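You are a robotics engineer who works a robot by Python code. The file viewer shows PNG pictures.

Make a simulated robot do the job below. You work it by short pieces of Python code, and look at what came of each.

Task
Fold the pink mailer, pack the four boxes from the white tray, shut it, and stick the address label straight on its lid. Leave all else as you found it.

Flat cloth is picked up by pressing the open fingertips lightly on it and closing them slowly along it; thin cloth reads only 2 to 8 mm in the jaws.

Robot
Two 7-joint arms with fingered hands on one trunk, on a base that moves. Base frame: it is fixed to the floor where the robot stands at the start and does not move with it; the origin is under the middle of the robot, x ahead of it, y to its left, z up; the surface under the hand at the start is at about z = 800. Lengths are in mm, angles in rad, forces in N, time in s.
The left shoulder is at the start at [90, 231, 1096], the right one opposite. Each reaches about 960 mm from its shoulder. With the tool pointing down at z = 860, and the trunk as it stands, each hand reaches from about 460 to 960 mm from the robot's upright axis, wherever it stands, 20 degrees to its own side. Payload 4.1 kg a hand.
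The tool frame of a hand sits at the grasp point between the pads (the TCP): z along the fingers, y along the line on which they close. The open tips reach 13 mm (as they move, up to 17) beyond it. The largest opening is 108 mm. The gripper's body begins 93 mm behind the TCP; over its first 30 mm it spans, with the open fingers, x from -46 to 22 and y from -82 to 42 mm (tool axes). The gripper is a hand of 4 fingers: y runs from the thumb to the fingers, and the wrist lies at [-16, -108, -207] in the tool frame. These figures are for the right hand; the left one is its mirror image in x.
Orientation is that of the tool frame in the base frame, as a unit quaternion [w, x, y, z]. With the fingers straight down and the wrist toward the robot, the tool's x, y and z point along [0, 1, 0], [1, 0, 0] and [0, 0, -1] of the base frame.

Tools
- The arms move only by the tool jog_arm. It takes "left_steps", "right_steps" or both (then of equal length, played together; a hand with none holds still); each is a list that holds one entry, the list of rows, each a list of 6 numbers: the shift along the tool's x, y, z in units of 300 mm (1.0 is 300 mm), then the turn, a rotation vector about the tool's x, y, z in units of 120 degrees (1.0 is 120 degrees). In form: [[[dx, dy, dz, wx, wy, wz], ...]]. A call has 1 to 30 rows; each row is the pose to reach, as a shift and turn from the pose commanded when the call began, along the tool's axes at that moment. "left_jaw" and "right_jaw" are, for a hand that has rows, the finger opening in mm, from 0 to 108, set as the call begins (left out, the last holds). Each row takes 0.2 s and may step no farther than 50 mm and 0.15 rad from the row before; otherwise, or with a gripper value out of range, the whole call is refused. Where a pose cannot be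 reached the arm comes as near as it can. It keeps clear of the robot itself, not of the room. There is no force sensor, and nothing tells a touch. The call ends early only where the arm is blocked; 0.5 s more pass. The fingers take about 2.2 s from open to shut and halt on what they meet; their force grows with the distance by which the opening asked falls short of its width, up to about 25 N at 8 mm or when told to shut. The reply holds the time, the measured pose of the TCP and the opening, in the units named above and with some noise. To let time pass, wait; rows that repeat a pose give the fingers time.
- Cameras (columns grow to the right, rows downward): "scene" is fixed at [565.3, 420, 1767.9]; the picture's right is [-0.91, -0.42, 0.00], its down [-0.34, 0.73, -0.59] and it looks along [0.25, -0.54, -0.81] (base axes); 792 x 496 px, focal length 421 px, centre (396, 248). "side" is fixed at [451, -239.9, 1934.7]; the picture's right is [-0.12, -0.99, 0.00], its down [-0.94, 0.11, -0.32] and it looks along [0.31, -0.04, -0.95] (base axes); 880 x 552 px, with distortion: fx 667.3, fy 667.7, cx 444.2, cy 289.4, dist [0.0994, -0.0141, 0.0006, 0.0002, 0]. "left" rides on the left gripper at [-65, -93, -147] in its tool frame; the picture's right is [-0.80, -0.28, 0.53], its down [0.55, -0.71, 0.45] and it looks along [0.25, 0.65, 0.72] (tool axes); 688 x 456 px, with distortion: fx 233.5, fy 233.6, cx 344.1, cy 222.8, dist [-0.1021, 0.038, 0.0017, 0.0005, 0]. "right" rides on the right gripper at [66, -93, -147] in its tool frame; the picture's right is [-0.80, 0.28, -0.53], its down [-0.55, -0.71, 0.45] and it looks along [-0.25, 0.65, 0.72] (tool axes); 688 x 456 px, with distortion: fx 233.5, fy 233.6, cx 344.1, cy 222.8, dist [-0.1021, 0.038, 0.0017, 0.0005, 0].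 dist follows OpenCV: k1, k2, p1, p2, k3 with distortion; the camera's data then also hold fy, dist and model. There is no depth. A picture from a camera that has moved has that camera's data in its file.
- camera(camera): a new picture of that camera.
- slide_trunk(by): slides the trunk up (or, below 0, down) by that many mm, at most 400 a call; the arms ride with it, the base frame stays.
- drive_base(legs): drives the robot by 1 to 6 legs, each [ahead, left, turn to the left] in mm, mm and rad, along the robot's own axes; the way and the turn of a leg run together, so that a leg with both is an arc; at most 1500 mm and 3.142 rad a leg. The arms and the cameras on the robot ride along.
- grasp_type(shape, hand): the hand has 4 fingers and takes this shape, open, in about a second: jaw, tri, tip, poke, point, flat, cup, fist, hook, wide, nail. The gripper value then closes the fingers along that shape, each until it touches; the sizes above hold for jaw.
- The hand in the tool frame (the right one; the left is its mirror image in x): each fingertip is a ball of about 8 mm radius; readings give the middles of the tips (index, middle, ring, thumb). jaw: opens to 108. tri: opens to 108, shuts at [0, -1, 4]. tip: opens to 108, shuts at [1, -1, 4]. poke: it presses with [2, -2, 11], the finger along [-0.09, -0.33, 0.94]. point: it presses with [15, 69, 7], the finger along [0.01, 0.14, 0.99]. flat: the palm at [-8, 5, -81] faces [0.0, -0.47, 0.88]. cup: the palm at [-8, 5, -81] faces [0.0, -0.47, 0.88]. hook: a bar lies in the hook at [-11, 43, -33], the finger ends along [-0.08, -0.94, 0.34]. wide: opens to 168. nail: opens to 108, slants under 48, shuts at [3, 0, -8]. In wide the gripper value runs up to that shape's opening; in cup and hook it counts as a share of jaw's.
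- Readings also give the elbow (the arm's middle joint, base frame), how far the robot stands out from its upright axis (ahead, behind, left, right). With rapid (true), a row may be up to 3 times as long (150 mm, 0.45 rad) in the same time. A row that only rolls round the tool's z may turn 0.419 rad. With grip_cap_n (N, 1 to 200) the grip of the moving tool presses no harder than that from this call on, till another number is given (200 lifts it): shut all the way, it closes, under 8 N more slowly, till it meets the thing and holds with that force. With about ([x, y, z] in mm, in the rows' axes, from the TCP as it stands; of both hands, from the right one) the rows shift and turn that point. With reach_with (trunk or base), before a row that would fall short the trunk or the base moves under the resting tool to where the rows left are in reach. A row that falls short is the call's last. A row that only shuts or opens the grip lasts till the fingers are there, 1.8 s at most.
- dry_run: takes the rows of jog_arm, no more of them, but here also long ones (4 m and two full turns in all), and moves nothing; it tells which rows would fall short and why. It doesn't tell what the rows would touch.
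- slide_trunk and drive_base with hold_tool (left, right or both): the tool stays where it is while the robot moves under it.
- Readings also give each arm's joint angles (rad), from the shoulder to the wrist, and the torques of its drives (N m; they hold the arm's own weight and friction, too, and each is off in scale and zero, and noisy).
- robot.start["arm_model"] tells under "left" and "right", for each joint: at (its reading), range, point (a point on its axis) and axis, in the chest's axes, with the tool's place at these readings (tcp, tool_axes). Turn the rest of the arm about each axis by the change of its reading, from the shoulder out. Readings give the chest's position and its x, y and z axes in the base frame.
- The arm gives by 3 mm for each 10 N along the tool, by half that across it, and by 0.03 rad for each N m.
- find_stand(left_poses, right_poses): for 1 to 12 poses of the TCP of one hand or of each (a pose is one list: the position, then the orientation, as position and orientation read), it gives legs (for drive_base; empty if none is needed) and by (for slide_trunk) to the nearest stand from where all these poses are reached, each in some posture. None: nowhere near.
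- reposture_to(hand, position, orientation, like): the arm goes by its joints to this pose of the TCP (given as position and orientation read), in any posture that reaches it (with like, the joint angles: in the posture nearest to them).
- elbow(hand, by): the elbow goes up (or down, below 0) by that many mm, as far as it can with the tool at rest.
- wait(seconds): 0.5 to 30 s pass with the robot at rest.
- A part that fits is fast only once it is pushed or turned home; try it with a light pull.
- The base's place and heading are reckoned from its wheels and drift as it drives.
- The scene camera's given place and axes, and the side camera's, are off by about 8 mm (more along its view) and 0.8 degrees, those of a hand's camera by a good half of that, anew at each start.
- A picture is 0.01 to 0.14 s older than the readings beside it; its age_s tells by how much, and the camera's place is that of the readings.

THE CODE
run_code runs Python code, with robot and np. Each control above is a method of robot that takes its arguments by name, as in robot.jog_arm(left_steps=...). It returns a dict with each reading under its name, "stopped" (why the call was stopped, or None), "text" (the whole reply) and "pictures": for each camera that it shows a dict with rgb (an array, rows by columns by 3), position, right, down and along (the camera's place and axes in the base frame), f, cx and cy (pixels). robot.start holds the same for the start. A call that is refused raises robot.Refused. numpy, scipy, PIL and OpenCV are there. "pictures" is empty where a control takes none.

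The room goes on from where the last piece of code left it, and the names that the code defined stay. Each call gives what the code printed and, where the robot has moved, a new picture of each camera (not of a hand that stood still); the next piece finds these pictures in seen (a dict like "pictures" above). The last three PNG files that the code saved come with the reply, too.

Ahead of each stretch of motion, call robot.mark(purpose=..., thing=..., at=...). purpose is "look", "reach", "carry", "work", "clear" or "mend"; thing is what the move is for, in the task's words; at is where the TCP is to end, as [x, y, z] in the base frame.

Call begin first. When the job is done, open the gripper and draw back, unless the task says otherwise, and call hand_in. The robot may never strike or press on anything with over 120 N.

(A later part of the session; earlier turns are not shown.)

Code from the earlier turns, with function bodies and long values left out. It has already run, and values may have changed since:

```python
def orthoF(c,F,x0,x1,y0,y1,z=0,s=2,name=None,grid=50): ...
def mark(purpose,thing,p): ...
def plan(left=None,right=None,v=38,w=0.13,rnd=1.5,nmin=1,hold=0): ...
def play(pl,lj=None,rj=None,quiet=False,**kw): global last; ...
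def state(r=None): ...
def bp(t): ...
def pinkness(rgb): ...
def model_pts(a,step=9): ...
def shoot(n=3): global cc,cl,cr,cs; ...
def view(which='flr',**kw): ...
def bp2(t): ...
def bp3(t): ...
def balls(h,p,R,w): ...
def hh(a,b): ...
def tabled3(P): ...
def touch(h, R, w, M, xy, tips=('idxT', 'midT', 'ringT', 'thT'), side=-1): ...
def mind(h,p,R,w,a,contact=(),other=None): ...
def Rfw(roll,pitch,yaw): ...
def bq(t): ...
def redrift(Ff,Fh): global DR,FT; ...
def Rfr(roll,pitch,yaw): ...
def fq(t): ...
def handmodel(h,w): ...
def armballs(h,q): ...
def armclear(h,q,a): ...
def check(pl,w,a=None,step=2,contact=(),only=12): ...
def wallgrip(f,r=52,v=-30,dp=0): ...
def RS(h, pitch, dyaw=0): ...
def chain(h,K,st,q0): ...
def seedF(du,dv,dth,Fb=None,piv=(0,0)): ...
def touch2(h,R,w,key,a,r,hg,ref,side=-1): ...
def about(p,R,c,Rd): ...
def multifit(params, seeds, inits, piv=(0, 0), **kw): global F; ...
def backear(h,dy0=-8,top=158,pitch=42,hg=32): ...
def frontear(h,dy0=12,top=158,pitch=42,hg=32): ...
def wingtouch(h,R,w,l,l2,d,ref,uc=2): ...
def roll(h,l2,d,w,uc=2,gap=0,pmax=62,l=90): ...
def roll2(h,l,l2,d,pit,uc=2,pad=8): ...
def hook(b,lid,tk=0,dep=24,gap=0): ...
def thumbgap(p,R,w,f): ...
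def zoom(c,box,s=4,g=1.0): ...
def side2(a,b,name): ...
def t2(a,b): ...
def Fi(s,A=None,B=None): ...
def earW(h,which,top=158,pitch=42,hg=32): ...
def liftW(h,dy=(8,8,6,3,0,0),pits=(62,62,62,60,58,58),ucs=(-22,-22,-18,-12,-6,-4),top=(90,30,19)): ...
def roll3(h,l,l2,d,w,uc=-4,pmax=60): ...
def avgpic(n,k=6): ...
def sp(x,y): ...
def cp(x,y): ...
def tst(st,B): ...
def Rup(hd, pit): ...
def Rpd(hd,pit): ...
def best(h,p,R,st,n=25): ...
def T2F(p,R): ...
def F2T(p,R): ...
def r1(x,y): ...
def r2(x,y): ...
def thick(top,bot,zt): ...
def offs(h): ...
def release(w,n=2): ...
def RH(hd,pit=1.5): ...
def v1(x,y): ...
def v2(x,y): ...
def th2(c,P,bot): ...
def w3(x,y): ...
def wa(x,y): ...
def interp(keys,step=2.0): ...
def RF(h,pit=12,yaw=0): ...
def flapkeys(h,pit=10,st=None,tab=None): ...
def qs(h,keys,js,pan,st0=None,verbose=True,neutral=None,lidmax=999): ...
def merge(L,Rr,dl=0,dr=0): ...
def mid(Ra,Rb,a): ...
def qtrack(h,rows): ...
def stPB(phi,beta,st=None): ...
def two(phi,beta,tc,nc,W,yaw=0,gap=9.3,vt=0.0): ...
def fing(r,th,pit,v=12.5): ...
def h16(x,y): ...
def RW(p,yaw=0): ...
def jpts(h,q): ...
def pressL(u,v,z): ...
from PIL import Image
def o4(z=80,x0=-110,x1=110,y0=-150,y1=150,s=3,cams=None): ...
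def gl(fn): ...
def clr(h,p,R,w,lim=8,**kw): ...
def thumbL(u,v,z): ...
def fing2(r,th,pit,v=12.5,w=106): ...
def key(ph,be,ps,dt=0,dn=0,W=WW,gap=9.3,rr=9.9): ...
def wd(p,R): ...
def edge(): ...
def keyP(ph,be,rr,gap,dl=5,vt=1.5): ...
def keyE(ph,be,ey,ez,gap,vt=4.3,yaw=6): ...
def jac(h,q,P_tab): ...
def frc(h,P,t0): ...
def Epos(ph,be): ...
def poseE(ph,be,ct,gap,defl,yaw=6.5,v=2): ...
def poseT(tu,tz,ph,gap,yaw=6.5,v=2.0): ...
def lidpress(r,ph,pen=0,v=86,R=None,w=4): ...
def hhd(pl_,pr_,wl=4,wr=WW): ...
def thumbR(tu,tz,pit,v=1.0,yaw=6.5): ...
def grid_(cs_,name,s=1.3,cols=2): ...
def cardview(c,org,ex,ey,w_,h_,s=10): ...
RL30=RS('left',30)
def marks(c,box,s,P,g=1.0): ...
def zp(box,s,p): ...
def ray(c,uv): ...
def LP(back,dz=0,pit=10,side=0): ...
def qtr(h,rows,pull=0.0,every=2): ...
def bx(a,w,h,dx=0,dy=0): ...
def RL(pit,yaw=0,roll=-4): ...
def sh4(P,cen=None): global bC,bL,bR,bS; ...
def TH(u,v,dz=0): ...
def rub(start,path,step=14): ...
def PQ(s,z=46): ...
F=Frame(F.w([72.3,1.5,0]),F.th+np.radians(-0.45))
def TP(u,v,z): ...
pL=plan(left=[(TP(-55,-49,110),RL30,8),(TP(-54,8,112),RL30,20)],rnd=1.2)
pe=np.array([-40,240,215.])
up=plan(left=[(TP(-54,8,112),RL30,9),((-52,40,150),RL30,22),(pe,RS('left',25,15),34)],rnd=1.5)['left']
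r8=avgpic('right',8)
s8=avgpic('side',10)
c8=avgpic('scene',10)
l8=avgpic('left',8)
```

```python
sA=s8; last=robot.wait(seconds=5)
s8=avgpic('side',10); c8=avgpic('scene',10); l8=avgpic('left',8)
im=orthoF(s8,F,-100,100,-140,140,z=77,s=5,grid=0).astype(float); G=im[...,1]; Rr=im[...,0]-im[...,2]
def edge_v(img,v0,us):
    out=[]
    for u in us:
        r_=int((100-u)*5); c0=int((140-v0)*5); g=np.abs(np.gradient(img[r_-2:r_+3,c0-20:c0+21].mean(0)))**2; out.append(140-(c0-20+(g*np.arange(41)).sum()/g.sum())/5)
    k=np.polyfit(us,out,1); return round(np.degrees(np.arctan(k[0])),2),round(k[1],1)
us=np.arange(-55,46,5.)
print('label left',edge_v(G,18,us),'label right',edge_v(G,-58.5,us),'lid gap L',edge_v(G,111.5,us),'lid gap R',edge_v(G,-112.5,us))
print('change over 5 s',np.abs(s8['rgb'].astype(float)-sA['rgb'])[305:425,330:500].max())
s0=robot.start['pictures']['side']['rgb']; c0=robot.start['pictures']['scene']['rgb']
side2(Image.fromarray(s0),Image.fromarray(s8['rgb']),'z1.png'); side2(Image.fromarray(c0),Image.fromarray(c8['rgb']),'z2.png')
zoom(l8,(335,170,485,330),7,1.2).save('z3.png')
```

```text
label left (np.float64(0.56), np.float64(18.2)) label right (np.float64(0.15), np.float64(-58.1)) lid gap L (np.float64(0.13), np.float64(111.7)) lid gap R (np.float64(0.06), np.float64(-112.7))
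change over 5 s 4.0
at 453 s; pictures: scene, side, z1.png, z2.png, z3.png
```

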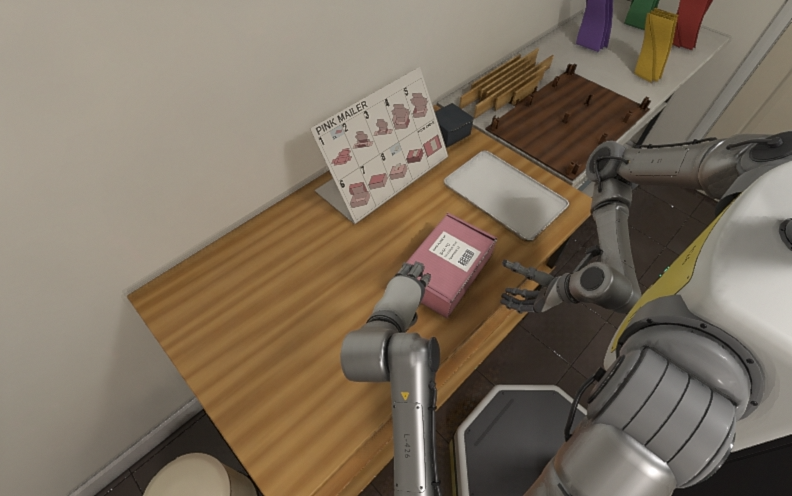

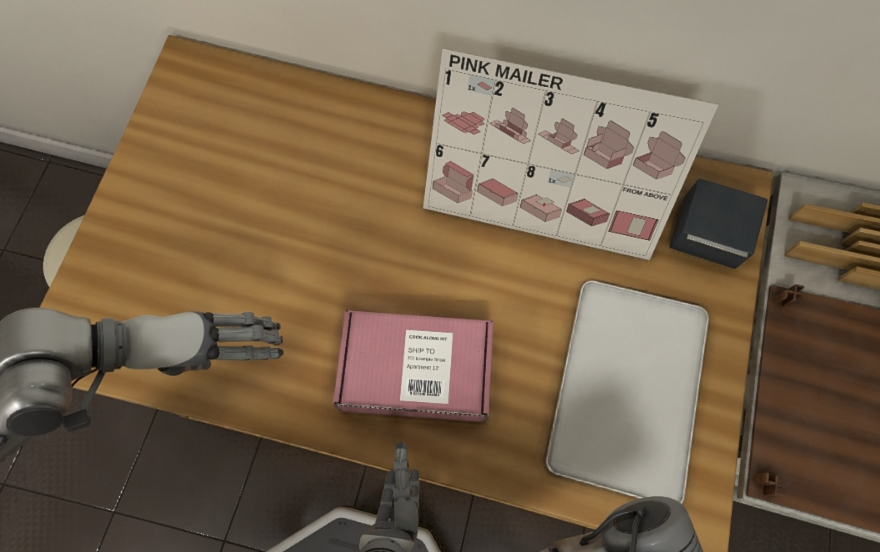

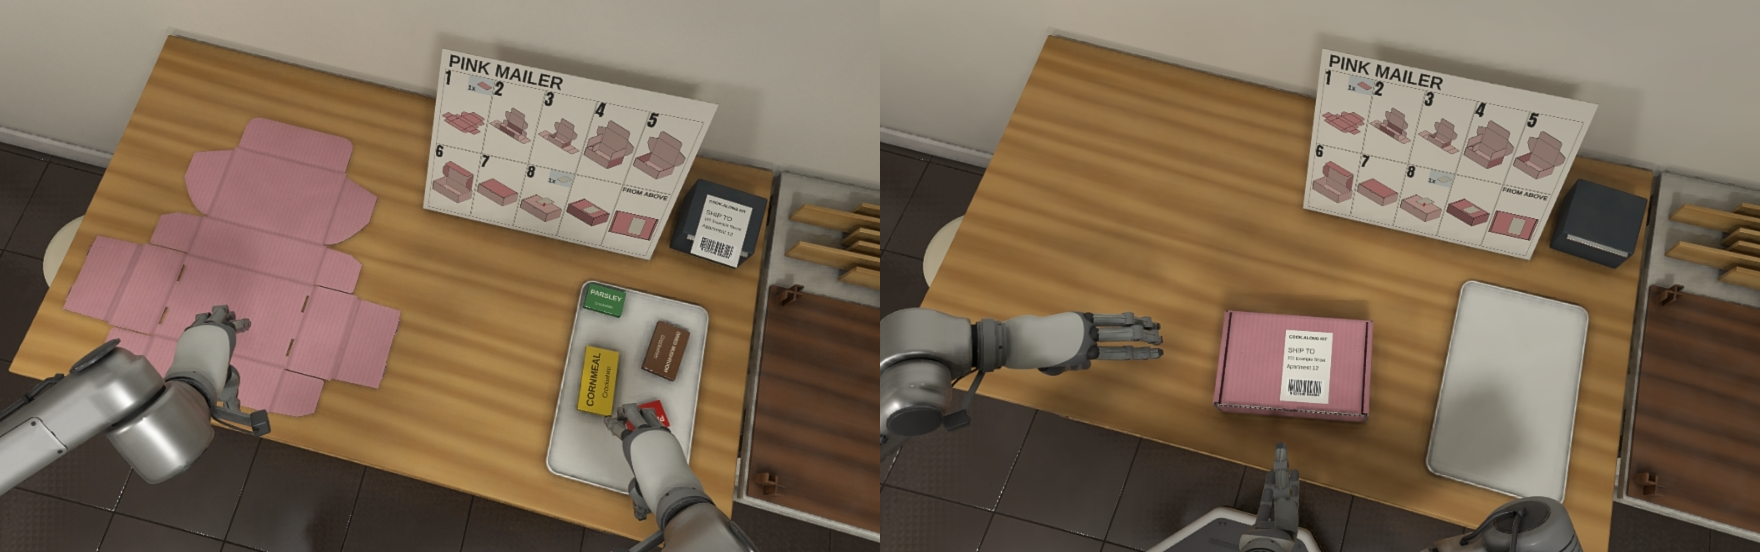

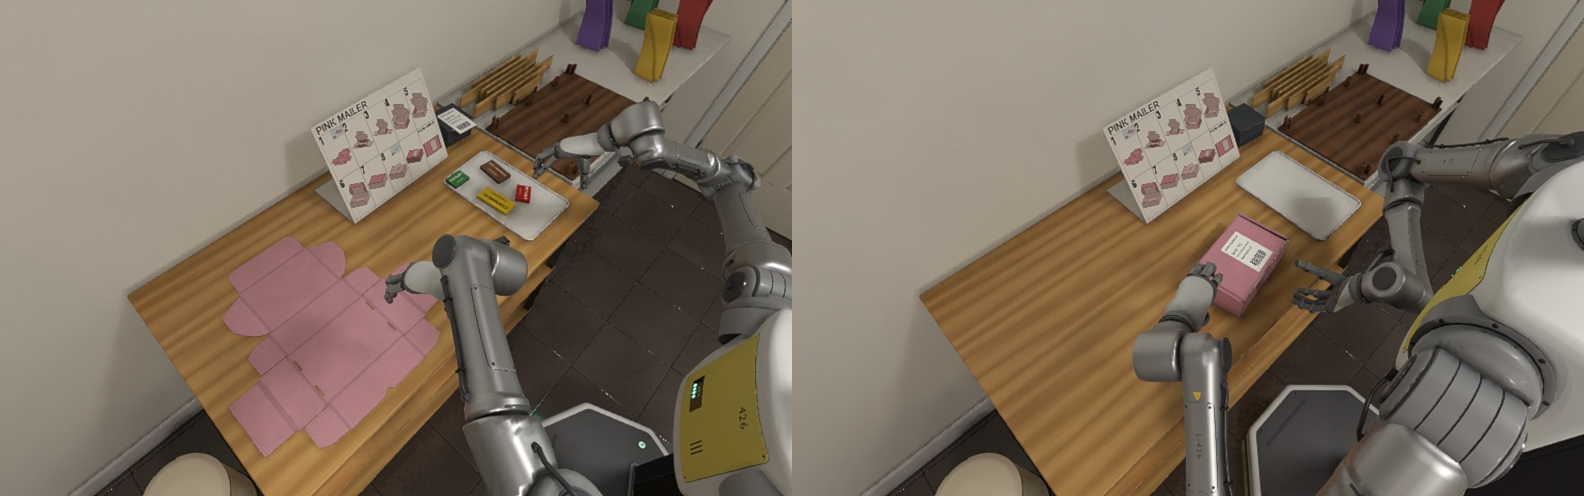

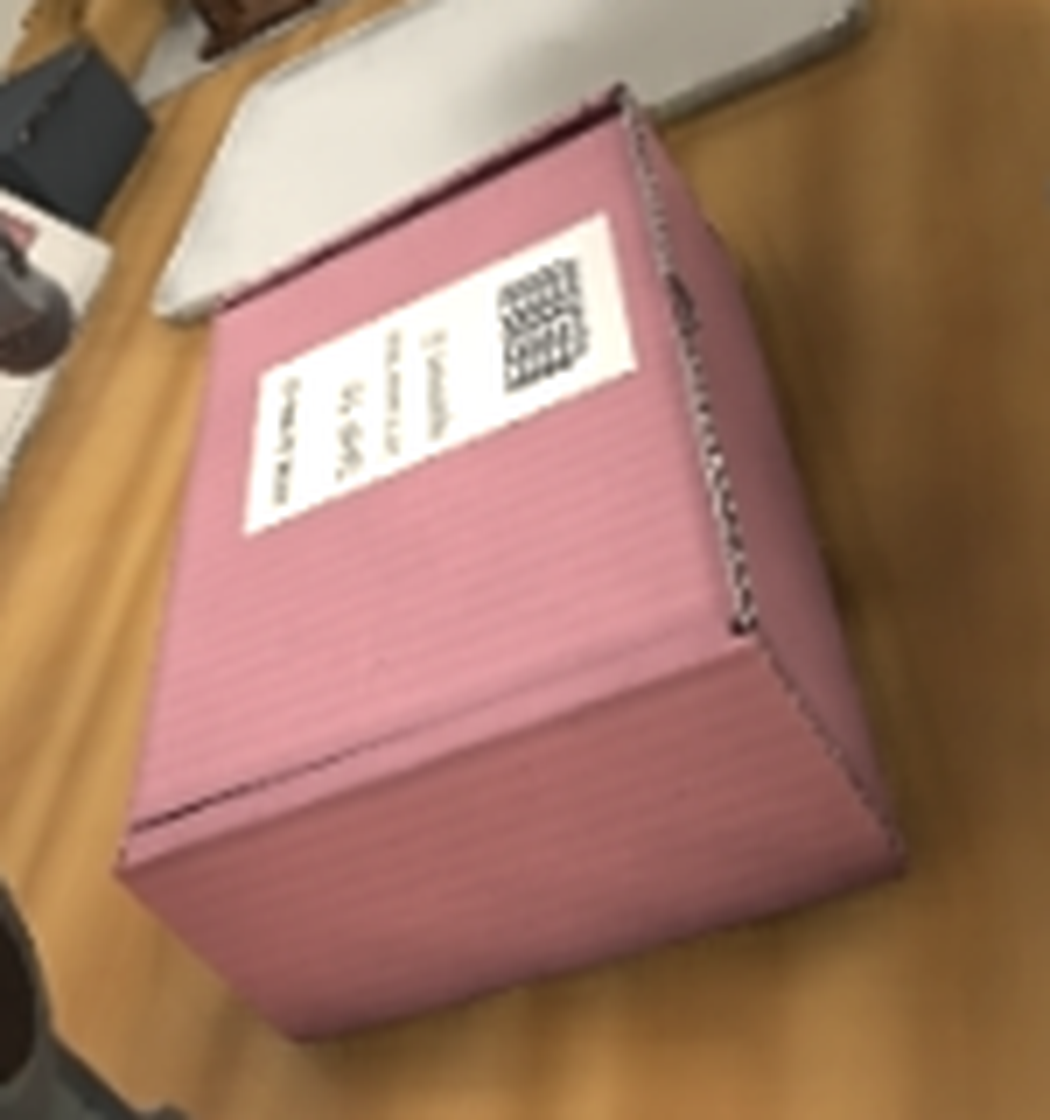

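Request:
hand_in()

```text
Handed in.
```

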